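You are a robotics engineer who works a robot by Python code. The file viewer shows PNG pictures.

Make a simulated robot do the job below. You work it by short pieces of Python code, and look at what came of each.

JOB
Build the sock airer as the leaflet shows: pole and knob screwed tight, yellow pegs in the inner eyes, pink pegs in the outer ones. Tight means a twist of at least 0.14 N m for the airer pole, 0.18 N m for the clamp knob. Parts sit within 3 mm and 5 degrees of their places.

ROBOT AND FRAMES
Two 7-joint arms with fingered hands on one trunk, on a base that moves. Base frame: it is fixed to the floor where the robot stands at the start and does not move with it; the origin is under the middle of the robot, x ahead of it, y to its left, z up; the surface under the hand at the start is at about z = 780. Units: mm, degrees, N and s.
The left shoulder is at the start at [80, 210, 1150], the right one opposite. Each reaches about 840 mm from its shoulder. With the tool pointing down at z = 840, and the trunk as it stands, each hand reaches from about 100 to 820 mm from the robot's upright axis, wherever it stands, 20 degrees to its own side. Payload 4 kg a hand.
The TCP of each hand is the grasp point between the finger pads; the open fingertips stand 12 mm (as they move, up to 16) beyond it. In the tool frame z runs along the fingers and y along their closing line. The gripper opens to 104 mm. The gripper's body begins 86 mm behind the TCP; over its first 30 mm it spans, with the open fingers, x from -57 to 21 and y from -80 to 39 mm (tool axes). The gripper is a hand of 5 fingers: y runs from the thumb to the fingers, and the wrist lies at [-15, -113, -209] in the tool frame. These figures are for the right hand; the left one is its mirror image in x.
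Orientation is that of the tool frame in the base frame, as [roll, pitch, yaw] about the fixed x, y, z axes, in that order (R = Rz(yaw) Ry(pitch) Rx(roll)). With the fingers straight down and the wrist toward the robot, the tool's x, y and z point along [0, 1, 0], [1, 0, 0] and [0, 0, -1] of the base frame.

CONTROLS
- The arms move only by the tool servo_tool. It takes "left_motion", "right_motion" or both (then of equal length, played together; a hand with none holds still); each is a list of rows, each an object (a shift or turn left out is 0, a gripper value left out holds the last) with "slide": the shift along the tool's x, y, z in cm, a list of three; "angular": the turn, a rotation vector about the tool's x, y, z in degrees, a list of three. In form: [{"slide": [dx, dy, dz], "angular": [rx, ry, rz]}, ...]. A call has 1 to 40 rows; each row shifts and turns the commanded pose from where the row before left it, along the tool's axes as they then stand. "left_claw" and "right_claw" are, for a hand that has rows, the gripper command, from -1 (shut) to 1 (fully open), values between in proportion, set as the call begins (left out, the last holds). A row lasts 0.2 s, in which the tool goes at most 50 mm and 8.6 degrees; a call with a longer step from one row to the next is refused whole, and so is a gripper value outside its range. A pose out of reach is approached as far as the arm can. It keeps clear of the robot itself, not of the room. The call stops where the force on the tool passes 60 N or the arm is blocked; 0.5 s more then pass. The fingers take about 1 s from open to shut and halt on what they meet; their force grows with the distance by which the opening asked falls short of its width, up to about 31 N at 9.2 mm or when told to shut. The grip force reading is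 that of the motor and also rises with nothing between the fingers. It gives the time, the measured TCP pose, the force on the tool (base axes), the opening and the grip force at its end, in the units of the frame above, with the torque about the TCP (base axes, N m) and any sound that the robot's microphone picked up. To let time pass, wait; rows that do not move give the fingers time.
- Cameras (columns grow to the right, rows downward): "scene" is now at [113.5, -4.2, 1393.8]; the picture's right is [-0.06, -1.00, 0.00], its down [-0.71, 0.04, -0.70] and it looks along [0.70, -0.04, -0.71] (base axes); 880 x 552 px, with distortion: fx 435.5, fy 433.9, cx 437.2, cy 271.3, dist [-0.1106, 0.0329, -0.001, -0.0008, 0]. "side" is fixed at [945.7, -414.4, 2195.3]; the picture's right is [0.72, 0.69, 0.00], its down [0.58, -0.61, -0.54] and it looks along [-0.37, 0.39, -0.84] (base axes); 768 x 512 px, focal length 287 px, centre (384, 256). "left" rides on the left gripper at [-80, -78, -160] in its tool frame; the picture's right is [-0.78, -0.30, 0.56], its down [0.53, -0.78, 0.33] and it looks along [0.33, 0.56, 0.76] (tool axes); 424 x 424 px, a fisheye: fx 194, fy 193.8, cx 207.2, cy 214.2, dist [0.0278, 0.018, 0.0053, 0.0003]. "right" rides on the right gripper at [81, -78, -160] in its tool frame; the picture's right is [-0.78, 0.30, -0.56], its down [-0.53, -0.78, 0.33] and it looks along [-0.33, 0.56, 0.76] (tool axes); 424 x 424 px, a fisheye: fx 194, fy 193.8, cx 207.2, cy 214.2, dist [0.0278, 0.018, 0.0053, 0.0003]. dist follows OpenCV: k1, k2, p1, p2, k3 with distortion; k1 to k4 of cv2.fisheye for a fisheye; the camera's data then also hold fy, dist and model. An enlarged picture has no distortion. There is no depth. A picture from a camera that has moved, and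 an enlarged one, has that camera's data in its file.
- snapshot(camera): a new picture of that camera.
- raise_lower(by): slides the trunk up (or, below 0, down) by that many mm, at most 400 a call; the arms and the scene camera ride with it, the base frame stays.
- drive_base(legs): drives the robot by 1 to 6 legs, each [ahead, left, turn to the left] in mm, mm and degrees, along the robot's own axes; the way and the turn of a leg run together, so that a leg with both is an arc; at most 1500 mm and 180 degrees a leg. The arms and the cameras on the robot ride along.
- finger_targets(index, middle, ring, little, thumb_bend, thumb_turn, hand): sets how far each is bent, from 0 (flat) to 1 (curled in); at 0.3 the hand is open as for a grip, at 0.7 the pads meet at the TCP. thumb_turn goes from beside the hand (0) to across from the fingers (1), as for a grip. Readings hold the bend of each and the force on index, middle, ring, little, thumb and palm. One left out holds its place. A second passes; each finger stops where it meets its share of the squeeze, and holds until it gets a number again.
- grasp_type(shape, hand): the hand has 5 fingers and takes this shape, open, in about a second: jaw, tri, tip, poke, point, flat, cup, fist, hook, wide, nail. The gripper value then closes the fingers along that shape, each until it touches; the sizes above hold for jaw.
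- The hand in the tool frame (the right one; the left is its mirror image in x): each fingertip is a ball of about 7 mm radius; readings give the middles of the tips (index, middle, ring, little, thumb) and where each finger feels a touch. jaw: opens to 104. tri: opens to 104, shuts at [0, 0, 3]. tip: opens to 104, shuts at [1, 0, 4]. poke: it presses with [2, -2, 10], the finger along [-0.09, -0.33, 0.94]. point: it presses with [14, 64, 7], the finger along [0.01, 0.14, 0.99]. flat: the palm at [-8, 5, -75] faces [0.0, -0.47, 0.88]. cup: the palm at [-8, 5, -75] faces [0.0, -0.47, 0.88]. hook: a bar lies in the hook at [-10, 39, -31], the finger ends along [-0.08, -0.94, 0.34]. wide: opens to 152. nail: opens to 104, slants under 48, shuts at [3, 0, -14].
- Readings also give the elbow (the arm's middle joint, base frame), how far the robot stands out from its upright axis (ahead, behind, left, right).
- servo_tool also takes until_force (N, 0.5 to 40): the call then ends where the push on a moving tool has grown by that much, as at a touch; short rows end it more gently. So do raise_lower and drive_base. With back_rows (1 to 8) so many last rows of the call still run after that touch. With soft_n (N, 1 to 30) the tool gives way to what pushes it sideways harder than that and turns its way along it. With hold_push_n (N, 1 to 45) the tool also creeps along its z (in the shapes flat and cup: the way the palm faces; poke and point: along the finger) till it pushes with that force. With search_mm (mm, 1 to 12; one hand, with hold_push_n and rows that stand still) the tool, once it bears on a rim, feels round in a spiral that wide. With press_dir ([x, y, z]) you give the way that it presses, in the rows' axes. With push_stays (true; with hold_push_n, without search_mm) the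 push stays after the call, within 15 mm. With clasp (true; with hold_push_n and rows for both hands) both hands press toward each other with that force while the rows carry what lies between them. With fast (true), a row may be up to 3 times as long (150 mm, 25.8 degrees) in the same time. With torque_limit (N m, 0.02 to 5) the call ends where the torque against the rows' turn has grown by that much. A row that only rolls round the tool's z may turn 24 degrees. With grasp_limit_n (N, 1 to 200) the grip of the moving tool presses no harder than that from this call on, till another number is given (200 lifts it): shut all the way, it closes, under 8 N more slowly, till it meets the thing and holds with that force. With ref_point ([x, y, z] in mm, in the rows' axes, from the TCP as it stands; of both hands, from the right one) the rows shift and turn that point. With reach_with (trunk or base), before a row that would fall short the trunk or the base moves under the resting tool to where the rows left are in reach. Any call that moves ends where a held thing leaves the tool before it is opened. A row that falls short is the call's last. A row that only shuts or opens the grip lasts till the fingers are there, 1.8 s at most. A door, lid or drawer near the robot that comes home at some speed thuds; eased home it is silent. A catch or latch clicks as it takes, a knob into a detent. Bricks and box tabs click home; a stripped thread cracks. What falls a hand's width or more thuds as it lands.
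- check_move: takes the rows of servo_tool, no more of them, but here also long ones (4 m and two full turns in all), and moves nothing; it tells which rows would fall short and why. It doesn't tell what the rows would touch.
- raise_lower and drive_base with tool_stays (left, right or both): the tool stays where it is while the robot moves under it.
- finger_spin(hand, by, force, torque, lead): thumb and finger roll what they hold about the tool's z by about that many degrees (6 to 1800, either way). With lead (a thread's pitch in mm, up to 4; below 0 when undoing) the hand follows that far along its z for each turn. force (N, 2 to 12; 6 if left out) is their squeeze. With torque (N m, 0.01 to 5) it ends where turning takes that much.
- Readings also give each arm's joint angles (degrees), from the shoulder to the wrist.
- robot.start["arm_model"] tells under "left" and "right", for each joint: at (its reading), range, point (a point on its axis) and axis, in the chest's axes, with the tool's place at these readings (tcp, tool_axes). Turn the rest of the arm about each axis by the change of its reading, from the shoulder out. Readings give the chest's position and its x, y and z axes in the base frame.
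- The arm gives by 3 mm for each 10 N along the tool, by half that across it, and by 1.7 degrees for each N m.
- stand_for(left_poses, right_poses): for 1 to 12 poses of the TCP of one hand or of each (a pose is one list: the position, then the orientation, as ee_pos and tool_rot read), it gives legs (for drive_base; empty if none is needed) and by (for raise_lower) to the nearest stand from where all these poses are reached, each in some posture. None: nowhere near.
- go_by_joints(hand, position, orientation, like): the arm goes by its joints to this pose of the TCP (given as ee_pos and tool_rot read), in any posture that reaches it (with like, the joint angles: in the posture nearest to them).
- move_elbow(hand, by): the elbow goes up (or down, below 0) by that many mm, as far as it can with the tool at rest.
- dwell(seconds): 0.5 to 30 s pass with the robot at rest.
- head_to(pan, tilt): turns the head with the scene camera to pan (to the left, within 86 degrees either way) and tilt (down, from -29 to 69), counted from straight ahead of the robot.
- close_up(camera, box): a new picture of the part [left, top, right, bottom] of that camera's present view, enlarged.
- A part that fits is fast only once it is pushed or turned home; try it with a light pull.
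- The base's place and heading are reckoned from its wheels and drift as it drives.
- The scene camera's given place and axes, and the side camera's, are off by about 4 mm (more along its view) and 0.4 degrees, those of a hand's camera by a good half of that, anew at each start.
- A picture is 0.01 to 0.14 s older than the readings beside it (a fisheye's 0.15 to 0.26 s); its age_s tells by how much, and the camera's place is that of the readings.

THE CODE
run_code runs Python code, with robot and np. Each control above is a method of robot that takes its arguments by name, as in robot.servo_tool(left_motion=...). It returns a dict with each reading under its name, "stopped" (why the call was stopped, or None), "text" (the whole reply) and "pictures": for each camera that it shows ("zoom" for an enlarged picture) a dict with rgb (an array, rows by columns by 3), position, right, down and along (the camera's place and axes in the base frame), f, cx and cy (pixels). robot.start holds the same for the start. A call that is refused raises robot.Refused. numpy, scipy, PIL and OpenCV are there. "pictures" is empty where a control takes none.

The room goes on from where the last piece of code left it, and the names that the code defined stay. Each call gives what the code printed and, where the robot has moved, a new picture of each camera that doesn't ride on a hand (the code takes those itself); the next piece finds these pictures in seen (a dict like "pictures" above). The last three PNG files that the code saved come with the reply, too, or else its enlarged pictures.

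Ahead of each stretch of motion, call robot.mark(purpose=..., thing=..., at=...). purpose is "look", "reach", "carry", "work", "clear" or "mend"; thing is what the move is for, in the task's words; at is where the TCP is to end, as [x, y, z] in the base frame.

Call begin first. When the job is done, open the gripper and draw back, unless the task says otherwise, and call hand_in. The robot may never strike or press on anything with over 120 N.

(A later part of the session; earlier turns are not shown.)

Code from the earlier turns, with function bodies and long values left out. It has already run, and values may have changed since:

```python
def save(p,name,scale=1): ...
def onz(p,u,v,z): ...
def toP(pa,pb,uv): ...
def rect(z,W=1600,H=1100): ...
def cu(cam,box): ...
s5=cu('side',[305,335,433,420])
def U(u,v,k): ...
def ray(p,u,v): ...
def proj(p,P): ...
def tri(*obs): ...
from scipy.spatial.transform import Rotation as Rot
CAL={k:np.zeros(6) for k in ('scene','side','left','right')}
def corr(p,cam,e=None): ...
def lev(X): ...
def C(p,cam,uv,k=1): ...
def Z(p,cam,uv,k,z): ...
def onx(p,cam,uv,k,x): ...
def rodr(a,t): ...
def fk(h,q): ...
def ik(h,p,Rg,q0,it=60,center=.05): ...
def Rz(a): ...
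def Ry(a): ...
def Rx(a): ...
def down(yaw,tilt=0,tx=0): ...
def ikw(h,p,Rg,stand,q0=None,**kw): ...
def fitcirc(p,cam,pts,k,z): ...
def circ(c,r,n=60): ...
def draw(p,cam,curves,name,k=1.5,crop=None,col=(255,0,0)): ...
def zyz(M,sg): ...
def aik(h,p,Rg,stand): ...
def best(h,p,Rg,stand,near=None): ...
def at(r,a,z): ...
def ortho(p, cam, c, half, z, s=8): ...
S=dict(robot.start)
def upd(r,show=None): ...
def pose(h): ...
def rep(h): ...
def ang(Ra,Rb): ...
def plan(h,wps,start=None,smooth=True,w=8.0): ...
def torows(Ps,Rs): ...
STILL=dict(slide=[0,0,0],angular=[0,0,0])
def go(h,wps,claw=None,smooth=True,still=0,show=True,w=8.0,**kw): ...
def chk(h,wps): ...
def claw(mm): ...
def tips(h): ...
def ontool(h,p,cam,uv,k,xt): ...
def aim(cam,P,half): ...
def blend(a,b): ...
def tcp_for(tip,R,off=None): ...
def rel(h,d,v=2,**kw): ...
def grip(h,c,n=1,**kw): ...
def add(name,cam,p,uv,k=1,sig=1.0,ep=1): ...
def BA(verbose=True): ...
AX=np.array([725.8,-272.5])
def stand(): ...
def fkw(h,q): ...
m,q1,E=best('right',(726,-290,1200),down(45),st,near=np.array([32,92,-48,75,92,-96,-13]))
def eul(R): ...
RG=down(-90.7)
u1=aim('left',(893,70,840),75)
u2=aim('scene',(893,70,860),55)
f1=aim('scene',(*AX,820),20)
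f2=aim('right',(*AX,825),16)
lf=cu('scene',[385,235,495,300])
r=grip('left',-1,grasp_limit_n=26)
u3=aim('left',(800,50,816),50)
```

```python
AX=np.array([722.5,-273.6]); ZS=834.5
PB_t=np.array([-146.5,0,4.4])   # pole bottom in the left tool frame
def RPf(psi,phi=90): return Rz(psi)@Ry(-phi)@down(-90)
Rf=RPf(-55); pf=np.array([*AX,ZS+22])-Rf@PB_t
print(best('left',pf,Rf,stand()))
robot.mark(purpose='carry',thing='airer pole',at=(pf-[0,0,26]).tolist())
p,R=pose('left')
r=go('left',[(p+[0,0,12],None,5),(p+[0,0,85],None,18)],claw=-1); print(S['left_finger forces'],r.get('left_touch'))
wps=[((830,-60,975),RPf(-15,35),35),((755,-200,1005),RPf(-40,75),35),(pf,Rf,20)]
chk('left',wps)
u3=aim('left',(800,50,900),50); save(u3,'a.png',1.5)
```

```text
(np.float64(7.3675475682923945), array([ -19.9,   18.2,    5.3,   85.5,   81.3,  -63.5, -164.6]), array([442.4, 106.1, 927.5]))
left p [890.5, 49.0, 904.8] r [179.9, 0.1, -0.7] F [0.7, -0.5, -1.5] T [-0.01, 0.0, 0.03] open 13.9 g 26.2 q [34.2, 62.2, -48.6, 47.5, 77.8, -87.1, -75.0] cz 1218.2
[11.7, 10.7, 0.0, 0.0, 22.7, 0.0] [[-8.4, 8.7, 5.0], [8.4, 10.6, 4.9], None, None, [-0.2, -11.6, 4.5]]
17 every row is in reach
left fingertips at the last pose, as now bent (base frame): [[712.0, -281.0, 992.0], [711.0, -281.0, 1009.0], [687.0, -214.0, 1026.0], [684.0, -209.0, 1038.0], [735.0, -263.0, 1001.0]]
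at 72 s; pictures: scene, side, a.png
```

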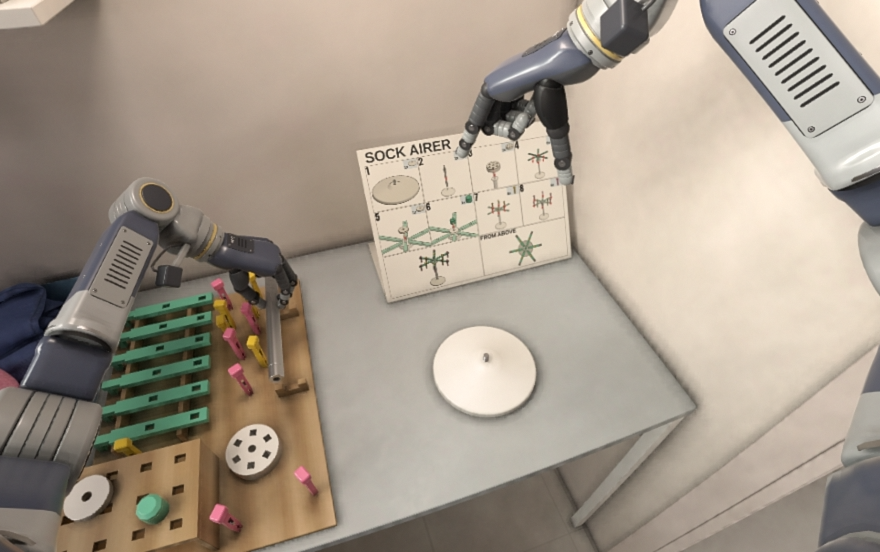

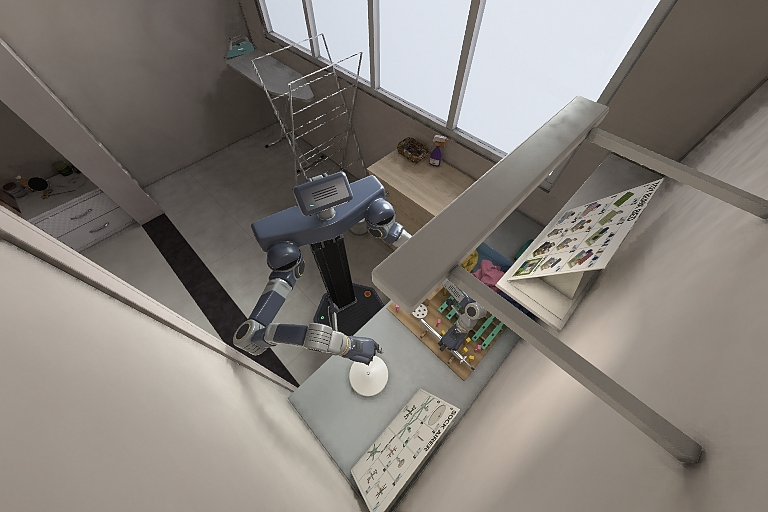

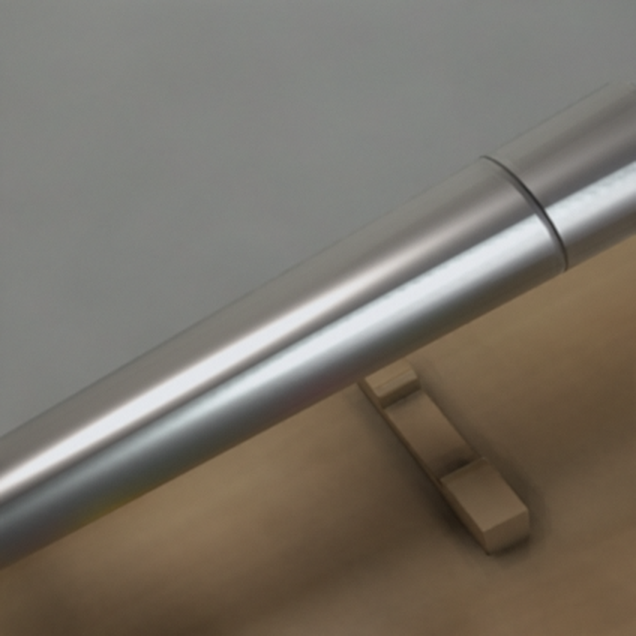

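```python
Rf=RPf(-45); pf=np.array([*AX,ZS+20])-Rf@PB_t
print(best('left',pf,Rf,stand()))
wps=[((830,-60,975),RPf(-12,35),35),((755,-200,1005),RPf(-32,75),35),(pf,Rf,20)]
r=go('left',wps,claw=-1); print(S['left_elbow'],pf)
v1=aim('left',(*AX,ZS+15),36); save(v1,'a.png',2)
v2=aim('scene',(*AX,ZS+15),28); save(v2,'b.png',1)
v3=aim('right',(*AX,ZS+100),40); save(v3,'c.png',2)
```

```text
(np.float64(49.06493915581463), array([ 35.8,  50.4, -97.9,  92.3,  -2.7,   7.6, -37.6]), array([ 592.8,  252.3, 1027.5]))
left p [718.5, -271.6, 998.3] r [-92.7, -89.7, -132.4] F [0.7, 0.5, -2.1] T [0.01, -0.03, 0.0] open 13.1 g 25.9 q [33.9, 27.4, -74.3, 92.2, 96.8, -25.6, -158.6] cz 1218.5
[504.0, 211.0, 947.5] [ 719.4 -270.5 1001. ]
at 76 s; pictures: scene, side, a.png, b.png, c.png
```

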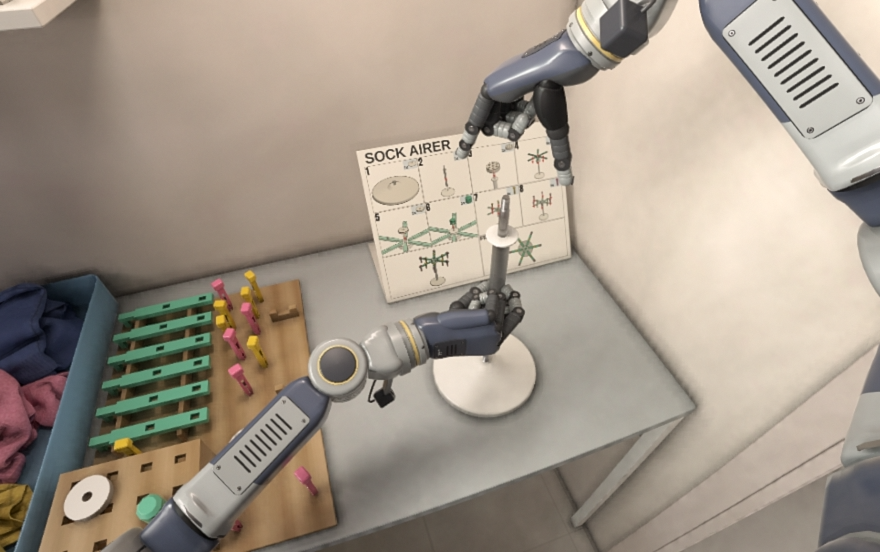

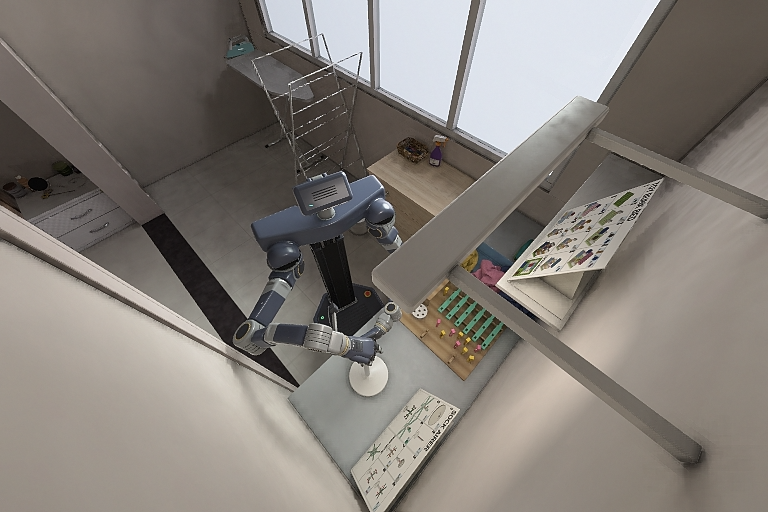

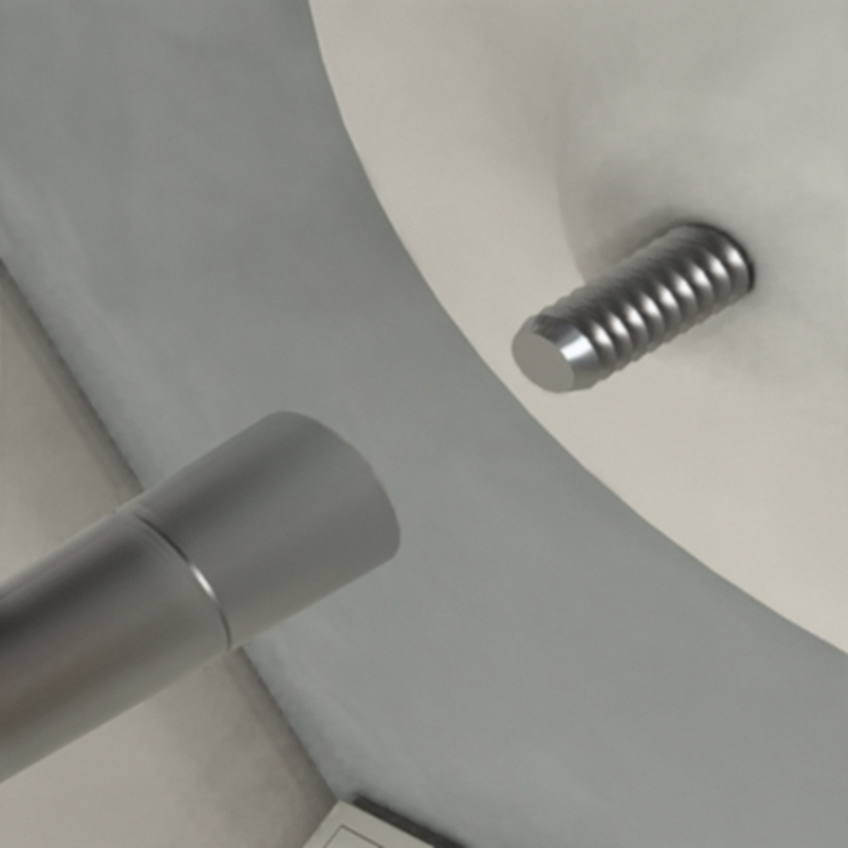

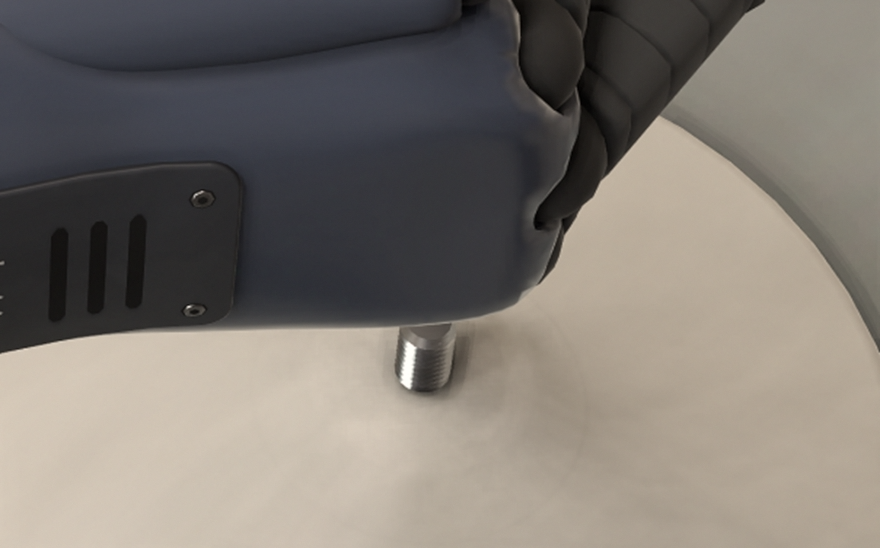

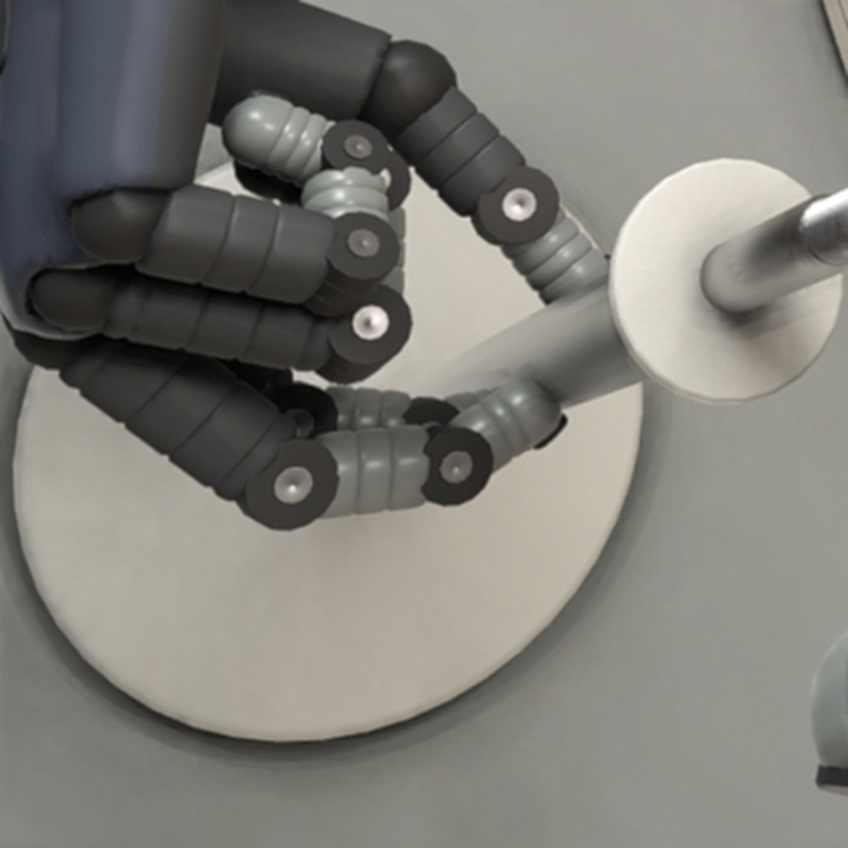

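```python
v4=aim('scene',(*AX,1130),36); save(v4,'a.png',1.2)
v5=aim('right',(*AX,1130),32); save(v5,'b.png',1.6)
v6=aim('side',(*AX,900),22); save(v6,'c.png',1)
```

```text
at 76 s; pictures: a.png, b.png, c.png
```

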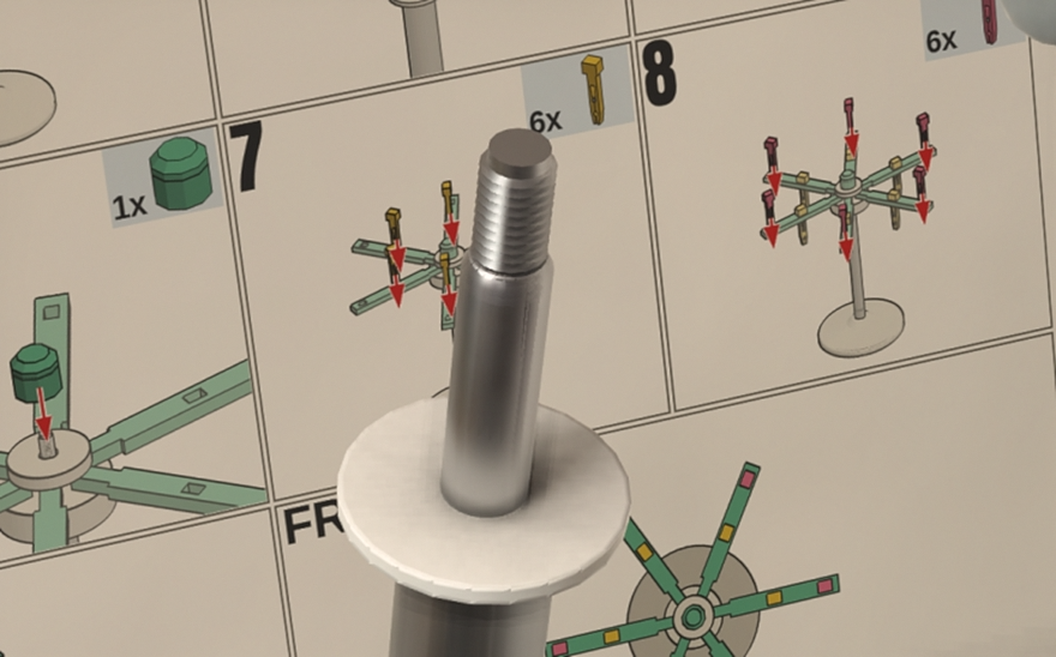

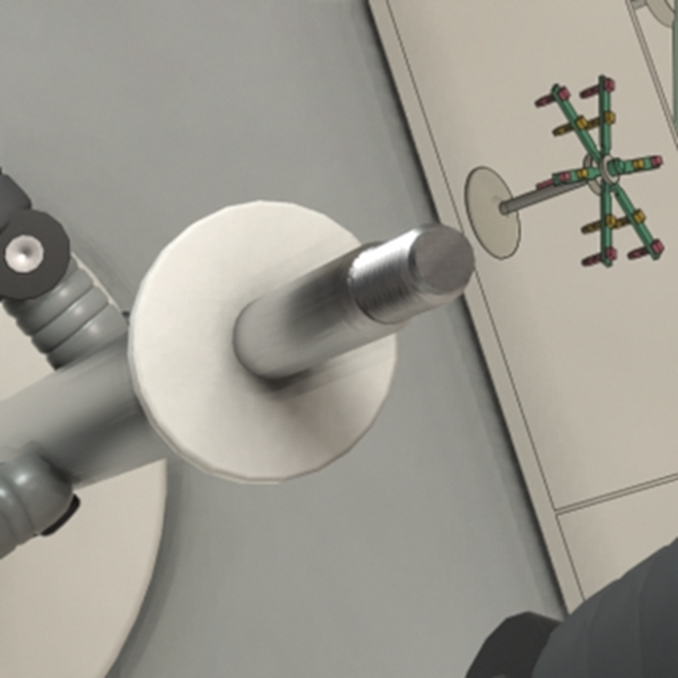

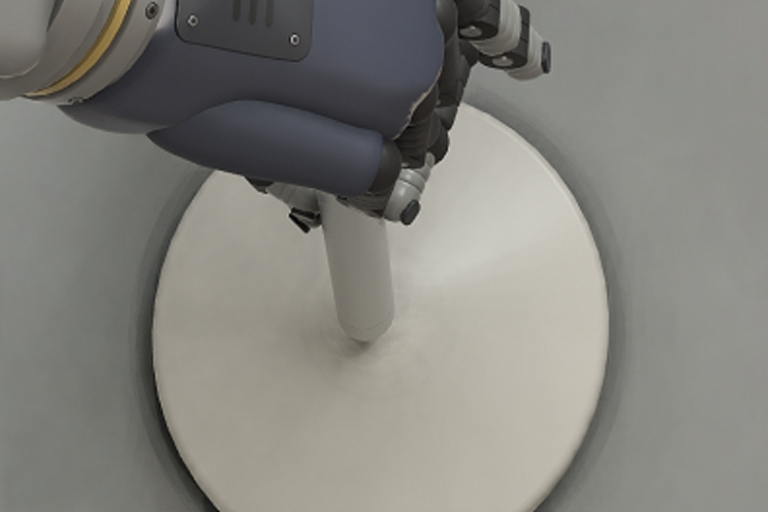

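```python
stud,e=tri(C(f1,'scene',(461,224),1),C(f2,'right',(329,320),1.5),C(v1,'left',(541,362),2)); print('stud',stud,e)
print('stud base',onx(v1,'left',(716,260),2,stud[0]))
# register the side camera to the present frame with the stud and the board
def reg_side():
    obs=[(s5,U(570,344,1.5),stud)]
    d=ray(corr(s5,'side'),*U(570,344,1.5)); o=corr(s5,'side')['position']; P=o+d*((stud-o)@d); return stud-P
dS=reg_side(); print(dS)
Bm=np.stack([s5['right'],s5['down'],s5['along']],1); CAL['side'][:3]+=Bm.T@dS
def mid(p,cam,a,b,k):
    q=corr(p,cam); d=ray(q,*U(*a,k))+ray(q,*U(*b,k)); d/=np.linalg.norm(d); return (q,tuple(proj(q,q['position']+100*d)))
bot,e=tri(mid(v1,'left',(268,416),(394,555),2),C(v6,'side',(366,316),1)); print('bottom',bot,e)
top,e=tri(C(v4,'scene',(520,149),1.2),C(v5,'right',(444,259),1.6)); print('top',top,e)
col,e=tri(C(v4,'scene',(486,486),1.2),C(v5,'right',(269,338),1.6)); print('collar',col,e)
p,R=pose('left'); print('model',p+R@PB_t,p+R@(PB_t+[309,0,0]))
```

```text
stud [ 723.8 -274.2  829.6] [1.8, 0.7, 1.2]
stud base [ 723.8 -275.4  810.9]
[ 4.7  4.6 -0.3]
bottom [ 726.5 -282.2  847.7] [1.0, 1.0]
top [ 720.2 -269.2 1162.1] [1.1, 1.1]
collar [ 720.2 -271.1 1105.7] [1.0, 1.0]
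model [ 722.1 -274.2  851.8] [ 721.  -275.3 1160.8]
at 76 s; pictures: none, as the robot has not moved
```

```python
stud=np.array([723,-273.8,833.])
def shift(q,uv,P):
    d=ray(q,*uv); return P-(q['position']+d*((P-q['position'])@d))
def sh(ob,dv):
    q=dict(ob[0]); q['position']=q['position']+dv; return (q,ob[1])
dl=shift(*C(v1,'left',(541,362),2),stud); ds=shift(*C(s5,'side',(570,344),1.5),stud); dc=shift(*C(f1,'scene',(461,224),1),stud); dr=shift(*C(f2,'right',(329,320),1.5),stud)
print(dl,ds,dc,dr); CAL['side'][:3]+=Bm.T@ds
ql=sh(C(v1,'left',(0,0),2),dl)[0]
# left camera: distance from the pole's apparent width
def axis_plane(q,e1,e2,k):
    n1=np.cross(ray(q,*U(*e1[0],k)),ray(q,*U(*e1[1],k))); n2=np.cross(ray(q,*U(*e2[0],k)),ray(q,*U(*e2[1],k)))
    n1/=np.linalg.norm(n1); n2/=np.linalg.norm(n2)
    if n1@n2<0:n2=-n2
    n=n1+n2; a=np.cross(n1,n2); return n/np.linalg.norm(n),np.arccos(n1@n2),a/np.linalg.norm(a)
n,th,a=axis_plane(ql,[(0,581),(262,420)],[(0,781),(390,559)],2); print('dist',11/np.sin(th/2),'axis',a*100,'n',n*100)
bot,e=tri(sh(mid(v1,'left',(268,416),(394,555),2),dl),C(v6,'side',(366,316),1)); print('bottom',bot,e,np.linalg.norm((bot-ql['position'])[:2]))
top,e=tri(sh(C(v4,'scene',(520,149),1.2),dc),sh(C(v5,'right',(444,259),1.6),dr)); print('top',top,e,np.linalg.norm(top-bot))
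col,e=tri(sh(C(v4,'scene',(486,486),1.2),dc),sh(C(v5,'right',(269,338),1.6),dr)); print('collar',col,e)
ax=(top-bot)/np.linalg.norm(top-bot); print(ax*100,'at grip',R.T@(bot+ax*146.5-p))
im=lambda c: None
def shp(p_,cam,dv):
    q=corr(p_,cam); q['position']=q['position']+dv; return q
CAL['none']=np.zeros(6)
def ring(c,ax,r,n=48):
    u=np.cross(ax,[1,0,0]); u/=np.linalg.norm(u); v=np.cross(ax,u); t=np.linspace(0,2*np.pi,n)[:,None]; return c+r*(np.cos(t)*u+np.sin(t)*v)
draw(shp(v1,'left',dl),'none',[ring(bot,ax,11),ring(bot+ax*19,ax,11),ring(bot+ax*35,ax,11),circ(stud,3.9),circ(stud-[0,0,16],5)],'a.png',2)
draw(v6,'side',[ring(bot,ax,11),ring(bot+ax*60,ax,11),ring(bot+ax*130,ax,11)],'b.png',3,crop=(800,500,1400,1150))
```

```text
[ 0.7 -1.5  3.4] [-1.3  0.7  0.3] [-0.6  0.  -0.3] [ 0.5 -0.1  0.1]
dist 185.86850107842704 axis [-2.9  5.7 99.8] n [94.1 33.8  0.8]
bottom [ 726.2 -281.8  852. ] [0.7, 0.7] 191.47529767920315
top [ 721.  -269.6 1161. ] [0.7, 0.7] 309.3086932106549
collar [ 721.1 -271.5 1104.4] [0.6, 0.6]
[-1.7  3.9 99.9] at grip [ 0.  -0.6  6.8]
at 76 s; pictures: a.png, b.png
```

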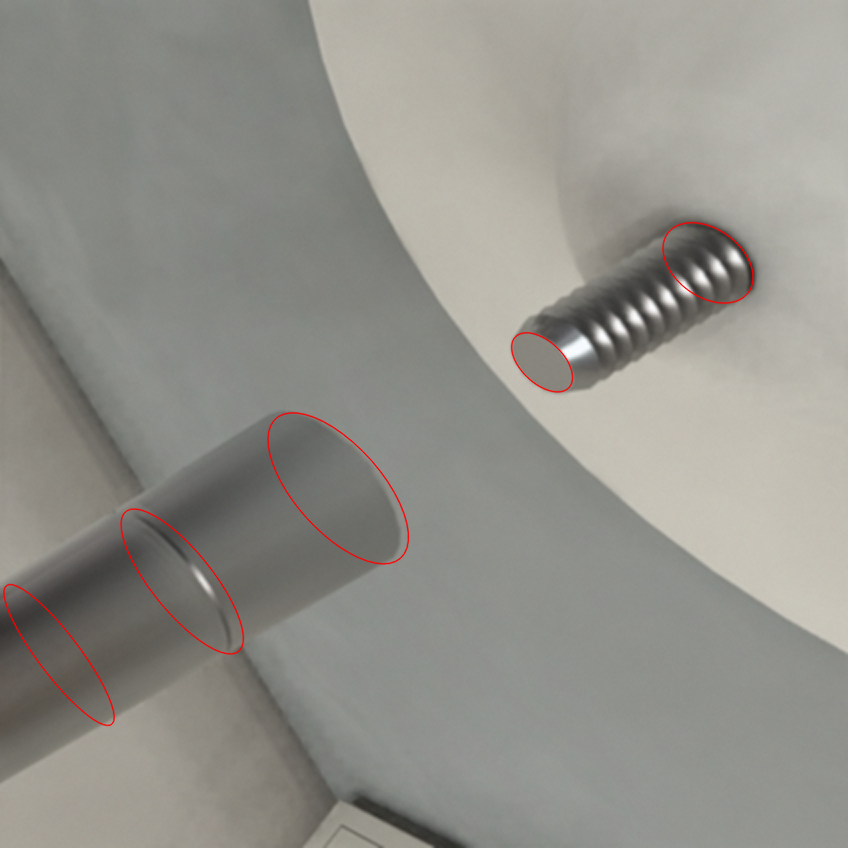

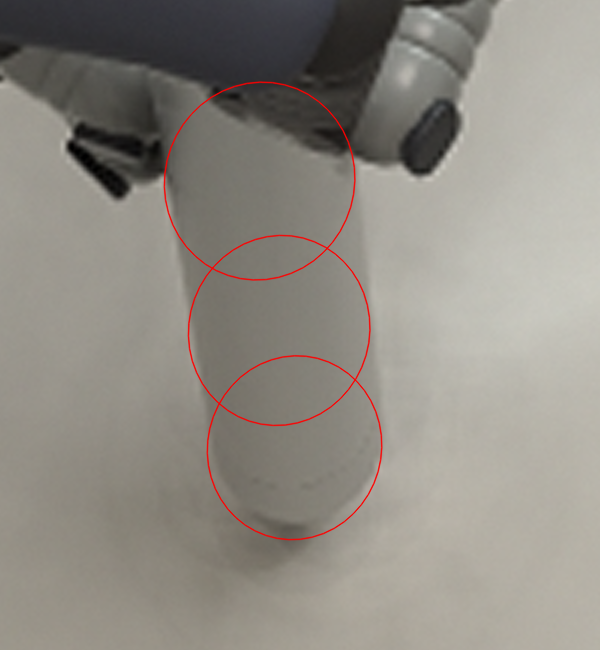

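```python
def align(a,b):
    v=np.cross(a,b); s=np.linalg.norm(v); return np.eye(3) if s<1e-9 else rodr(v/s,np.arctan2(s,a@b))
p,R=pose('left'); PB_t=R.T@(bot-p); PA_t=R.T@ax
R2=align(ax,np.array([0,0,1.]))@R
r=go('left',[(stud+[0,0,3.5]-R2@PB_t,R2,5)],claw=-1)
v1=aim('left',(*AX,ZS+2),30); 
v6=aim('side',(*AX,900),22)
v4=aim('scene',(*AX,1115),36); v5=aim('right',(*AX,1115),32)
zz=np.array([0,0,1.]); b0=stud+[0,0,3.5]
draw(shp(v1,'left',dl),'none',[ring(b0+zz*.6,zz,11),ring(b0+zz*19,zz,11),circ(stud,3.9),circ(stud-[0,0,16],5)],'a.png',2)
draw(v6,'side',[ring(b0,zz,11),ring(b0+zz*60,zz,11),ring(b0+zz*130,zz,11)],'b.png',3,crop=(800,500,1400,1150))
draw(shp(v4,'scene',dc),'none',[ring(b0+zz*309,zz,3.9),ring(b0+zz*252.5,zz,21)],'c.png',1)
```

```text
left p [718.1, -270.2, 984.2] r [-154.3, -87.5, -70.8] F [-0.6, 1.0, -0.9] T [0.01, -0.01, 0.0] open 13.0 g 26.0 q [34.4, 27.6, -75.5, 91.5, 94.4, -25.9, -155.9] cz 1218.5
at 77 s; pictures: scene, side, a.png, b.png, c.png
```

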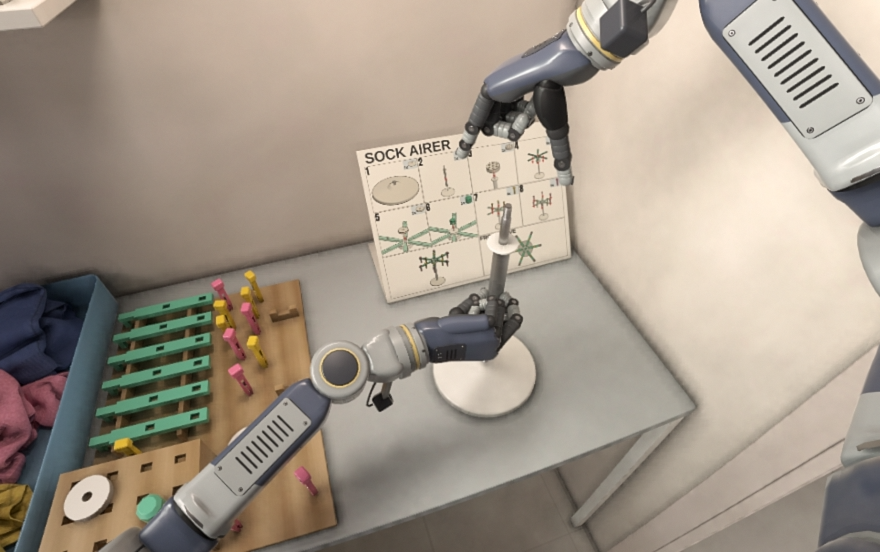

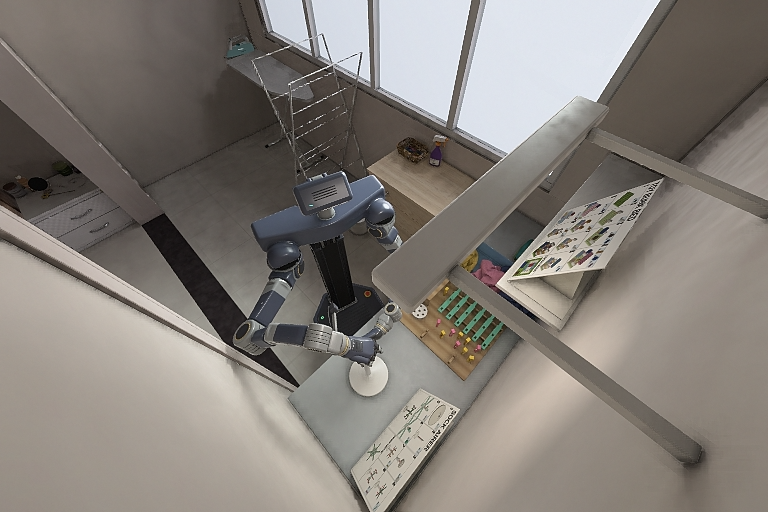

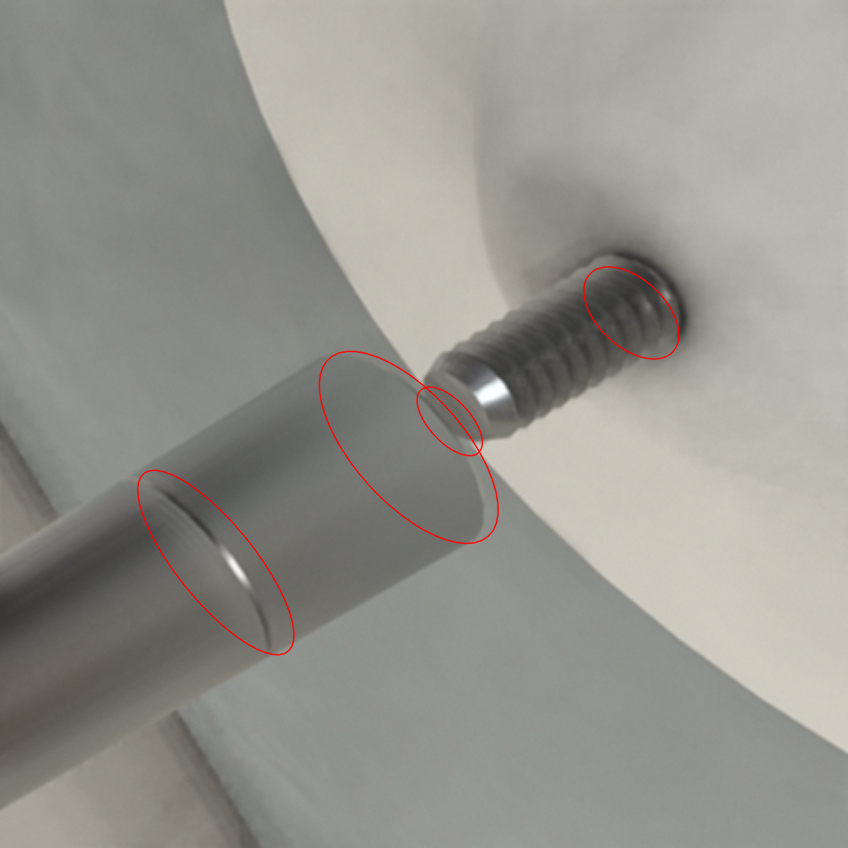

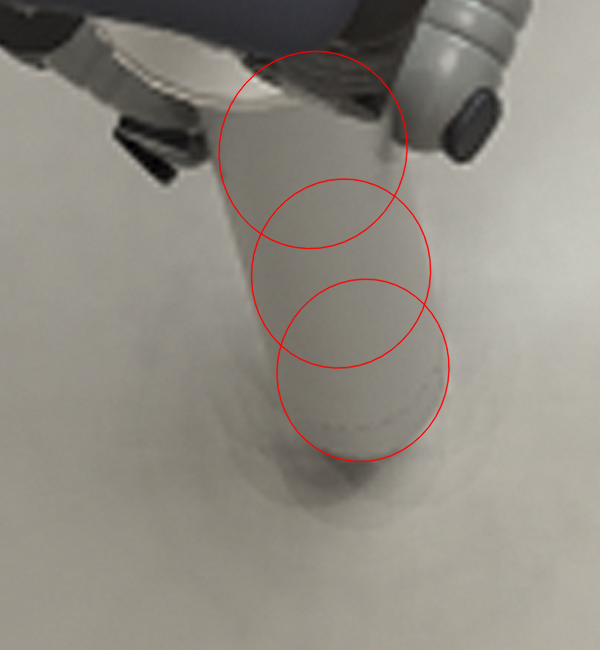

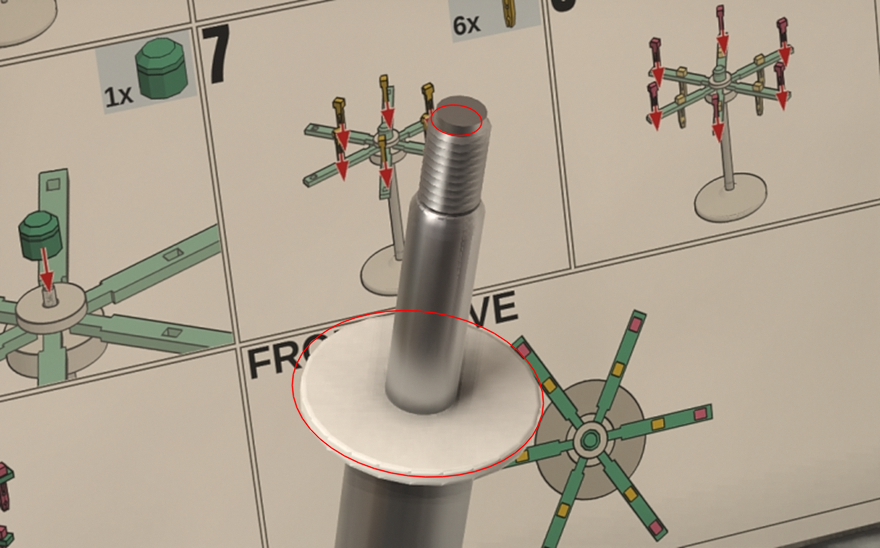

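```python
p,R=pose('left')
r=go('left',[(p+[-.5,.9,-2],None,2),(p+[-.5,.9,-17],None,1.2)],claw=-1,until_force=3.5,smooth=False); print(r['text'][-400:])
print(pose('left')[0]-p)
v1=aim('left',(*AX,ZS-2),30); save(v1,'a.png',2)
```

```text
STOPPED: stopped in row 8 (left hand): the force on the tool changed by as much as was asked; the commanded pose now lies on the row's line, as far along as the tool got
left p [718.3, -266.9, 979.3] r [-150.4, -87.6, -74.7] F [0.4, 0.3, -1.3] T [0.01, -0.03, -0.03] open 13.1 g 25.9 q [35.3, 27.3, -76.5, 90.9, 96.2, -25.8, -158.2] cz 1219.0
ot x, y, heading: [252.1, -26.7, -14.8]
stands out: [586.0, 270.0, 375.0, 482.0]
chest position: [251.8, -32.5, 1219.0]
chest axes: [[0.9662, -0.2577, -0.0013], [0.2577, 0.9662, 0.0002], [0.0012, -0.0006, 1.0]]
head pan, tilt: [-3.4, 45.5]
stopped in row 8 (left hand): the force on the tool changed by as much as was asked; the commanded pose now lies on the row's line, as far along as the tool got
[ 0.2  3.3 -4.9]
at 79 s; pictures: scene, side, a.png
```

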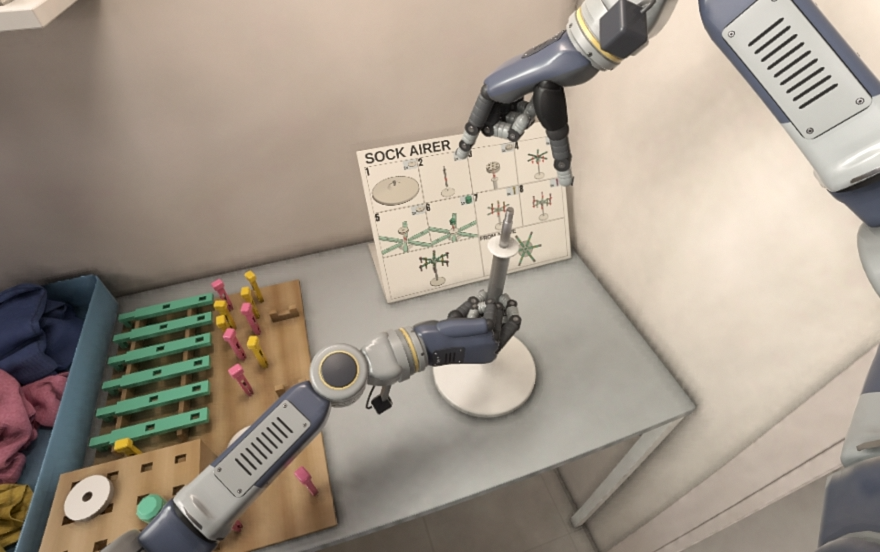

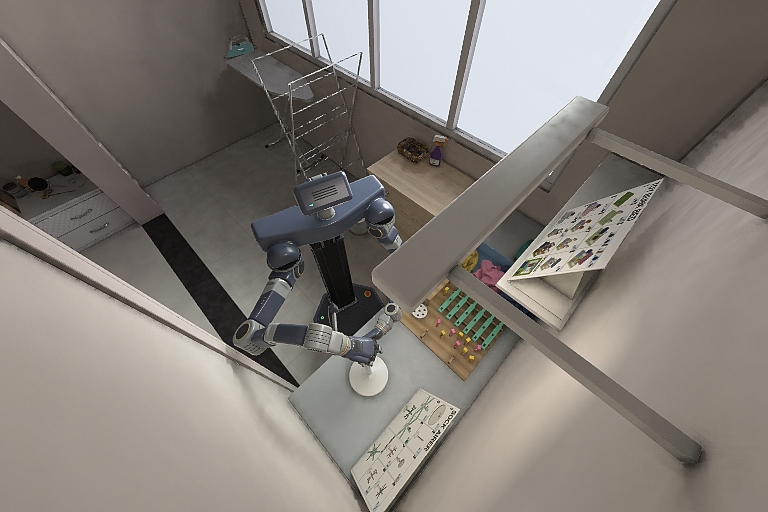

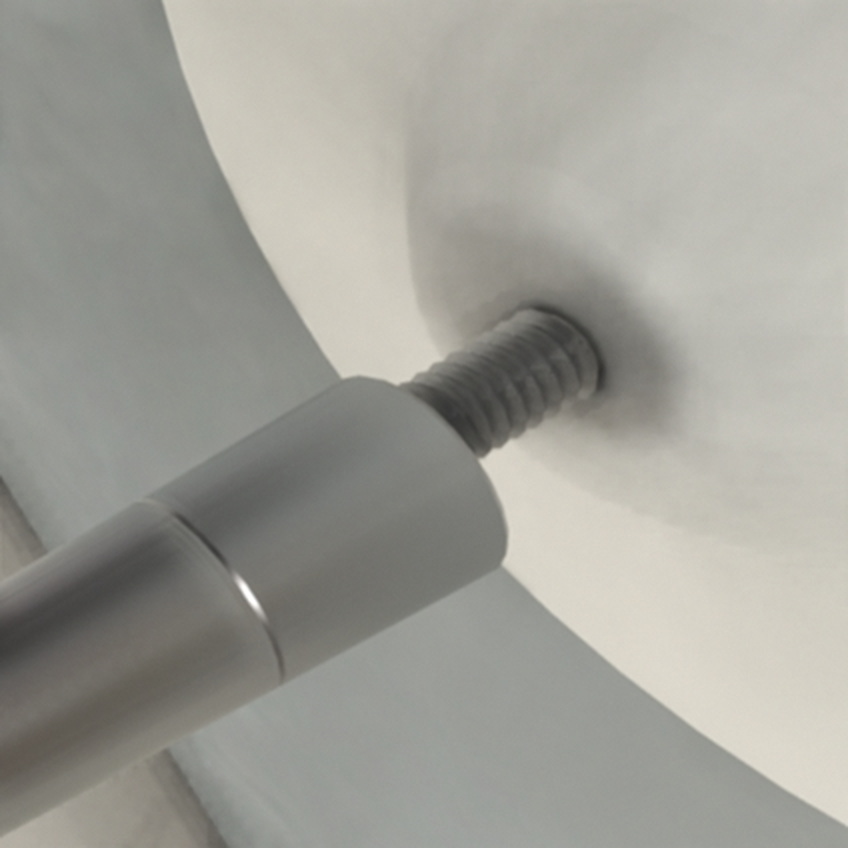

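```python
v6=aim('side',(*AX,900),22)
v4=aim('scene',(*AX,1115),36); v5=aim('right',(*AX,1115),32)
b0=stud+[0,0,-1]
draw(v6,'side',[ring(b0,zz,11),ring(b0+zz*60,zz,11),ring(b0+zz*130,zz,11)],'a.png',3,crop=(800,500,1400,1150))
draw(shp(v4,'scene',dc),'none',[ring(b0+zz*309,zz,3.9),ring(b0+zz*252.5,zz,20)],'b.png',1)
draw(shp(v5,'right',dr),'none',[ring(b0+zz*309,zz,3.9),ring(b0+zz*252.5,zz,20)],'c.png',1.6)
print(S['left_finger forces'],S.get('left_touch'))
```

```text
[13.2, 9.3, 0.0, 0.0, 23.0, 0.0] [[-7.9, 8.9, 5.4], [10.2, 9.2, 3.4], None, None, [1.7, -12.2, 4.0]]
at 79 s; pictures: a.png, b.png, c.png
```

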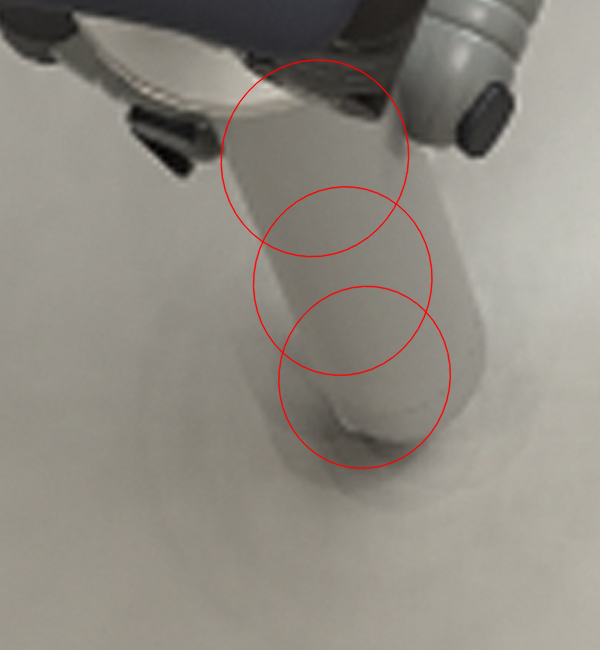

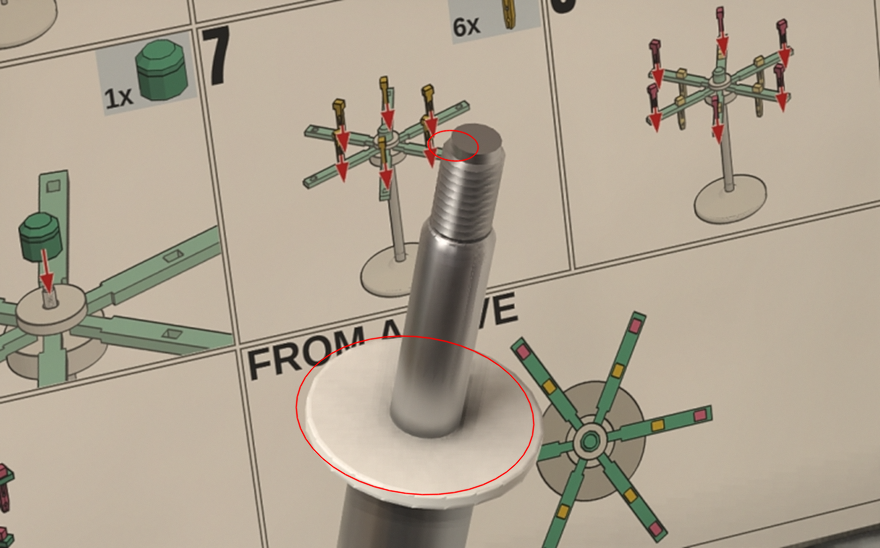

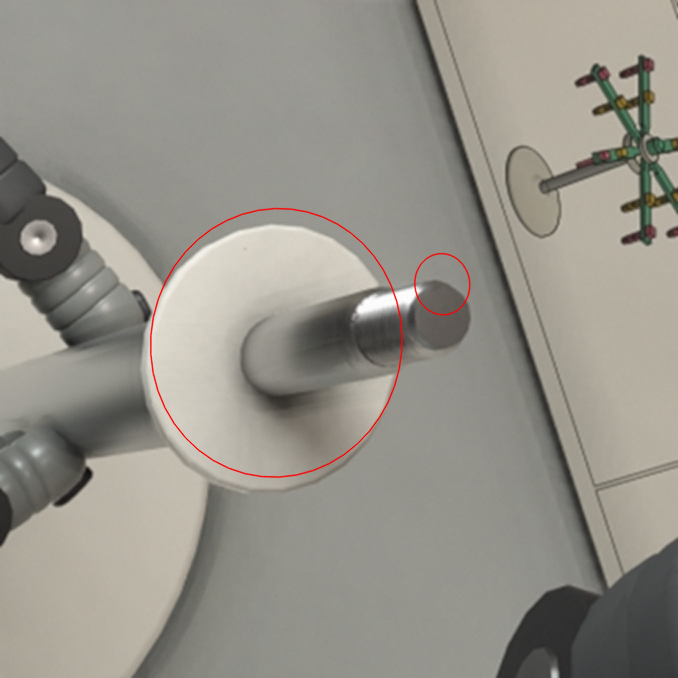

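```python
top,e=tri(sh(C(v4,'scene',(476,143),1),dc),sh(C(v5,'right',(441,318),1.6),dr)); print('top',top,e)
qq=corr(v1,'left'); dl=shift(qq,U(567,352,2),stud-[0,0,16]); print(dl)
bot,e=tri(sh(mid(v1,'left',(340,382),(500,566),2),dl),C(v6,'side',(1200,853),3)); print('bottom',bot,e,np.linalg.norm(top-bot))
ax=(top-bot)/np.linalg.norm(top-bot); p,R=pose('left'); print(ax*100,'at grip',R.T@(bot+ax*146.5-p), 'axis in tool',R.T@ax*100,PA_t*100)
draw(shp(v1,'left',dl),'none',[ring(bot+ax*.6,ax,11),ring(bot,ax,5.3),ring(bot+ax*19,ax,11),circ(stud,3.9),circ(stud-[0,0,16],5)],'a.png',2)
pz=cu('scene',[470,345,500,370]); 
print(S['left_contact_force'])
```

```text
top [ 721.6 -277.5 1141.3] [0.4, 0.4]
[-0.1 -1.3  2.5]
bottom [ 724.3 -268.9  833.7] [0.3, 0.3] 307.6754018392646
[ -0.9  -2.8 100. ] at grip [1.2 1.  7.6] axis in tool [100.    0.5  -2.3] [99.9 -2.1 -4. ]
[0.4, 0.3, -1.3]
at 79 s; pictures: a.png
```

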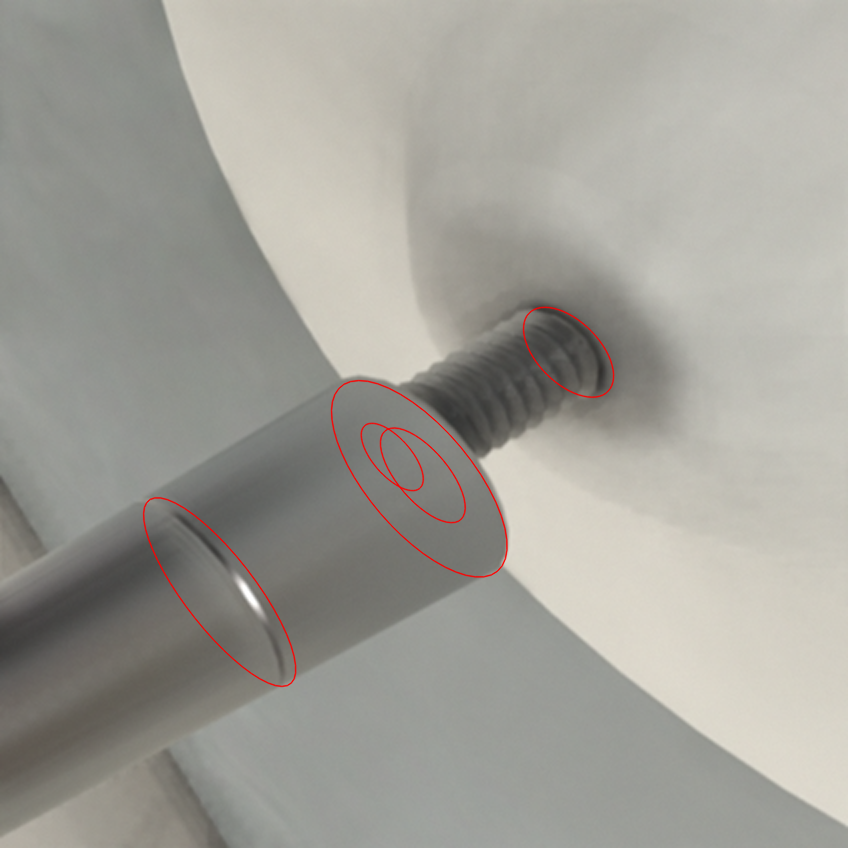

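```python
def go2(wl,wr,cl=None,cr=None,smooth=True,still=0,**kw):
    a=torows(*plan('left',wl,smooth=smooth)) if wl else []; b=torows(*plan('right',wr,smooth=smooth)) if wr else []
    n=max(len(a),len(b))+still; a+= [STILL]*(n-len(a)); b+=[STILL]*(n-len(b))
    if cl is not None: kw['left_claw']=cl
    if cr is not None: kw['right_claw']=cr
    for i in range(0,n,40):
        r=upd(robot.servo_tool(left_motion=a[i:i+40],right_motion=b[i:i+40],**kw))
        if r['stopped']: break
    rep('both'); return r
robot.mark(purpose='mend',thing='airer pole',at=[723,-273.8,1125])
p,R=pose('left'); PB_t=R.T@(bot-p); R2=align(ax,zz)@R
r=go2([(p+[0,0,3],None,3),(stud+[0,0,3.5]-R2@PB_t,R2,3)],[((723,-273.8,1165),down(75),15),((723,-273.8,1125.5),down(75),10)],cl=-1,cr=claw(30))
print(S['right_fingertips'],S['right_elbow'])
def look_pole(b0):
    global v1,v4,v5,v6
    v1=aim('left',(*AX,ZS-2),30); v6=aim('side',(*AX,900),22); v4=aim('scene',(*AX,1115),36); v5=aim('right',(*AX,1125),32)
    draw(shp(v1,'left',dl),'none',[ring(b0+zz*.6,zz,11),circ(stud-[0,0,16],5)],'a.png',2)
    draw(v6,'side',[ring(b0,zz,11),ring(b0+zz*60,zz,11)],'b.png',3,crop=(900,600,1400,1100))
    draw(shp(v4,'scene',dc),'none',[ring(b0+zz*309,zz,3.9),ring(b0+zz*252.5,zz,20)],'c.png',1)
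look_pole(stud+[0,0,3.5])
```

```text
left p [718.7, -269.0, 981.4] r [175.4, -88.2, -40.6] F [-0.3, -0.1, -0.5] T [-0.01, 0.03, -0.03] open 13.1 g 26.1 q [34.9, 26.2, -75.3, 90.5, 98.3, -26.3, -160.5] cz 1221.2
right p [723.0, -272.7, 1124.4] r [179.8, 0.0, 164.7] F [0.2, -0.2, -0.1] T [-0.02, 0.03, 0.0] open 30.8 g 0.1 q [33.0, 86.7, -59.7, 70.9, 105.9, -93.7, -47.9] cz 1221.2
[[-0.4, 21.8, 4.2], [-9.6, -4.4, -47.3], [-24.9, -7.0, -56.0], [-36.0, -7.7, -62.4], [-0.2, -22.2, 2.8]] [461.7, -487.5, 1193.7]
at 82 s; pictures: scene, side, a.png, b.png, c.png
```

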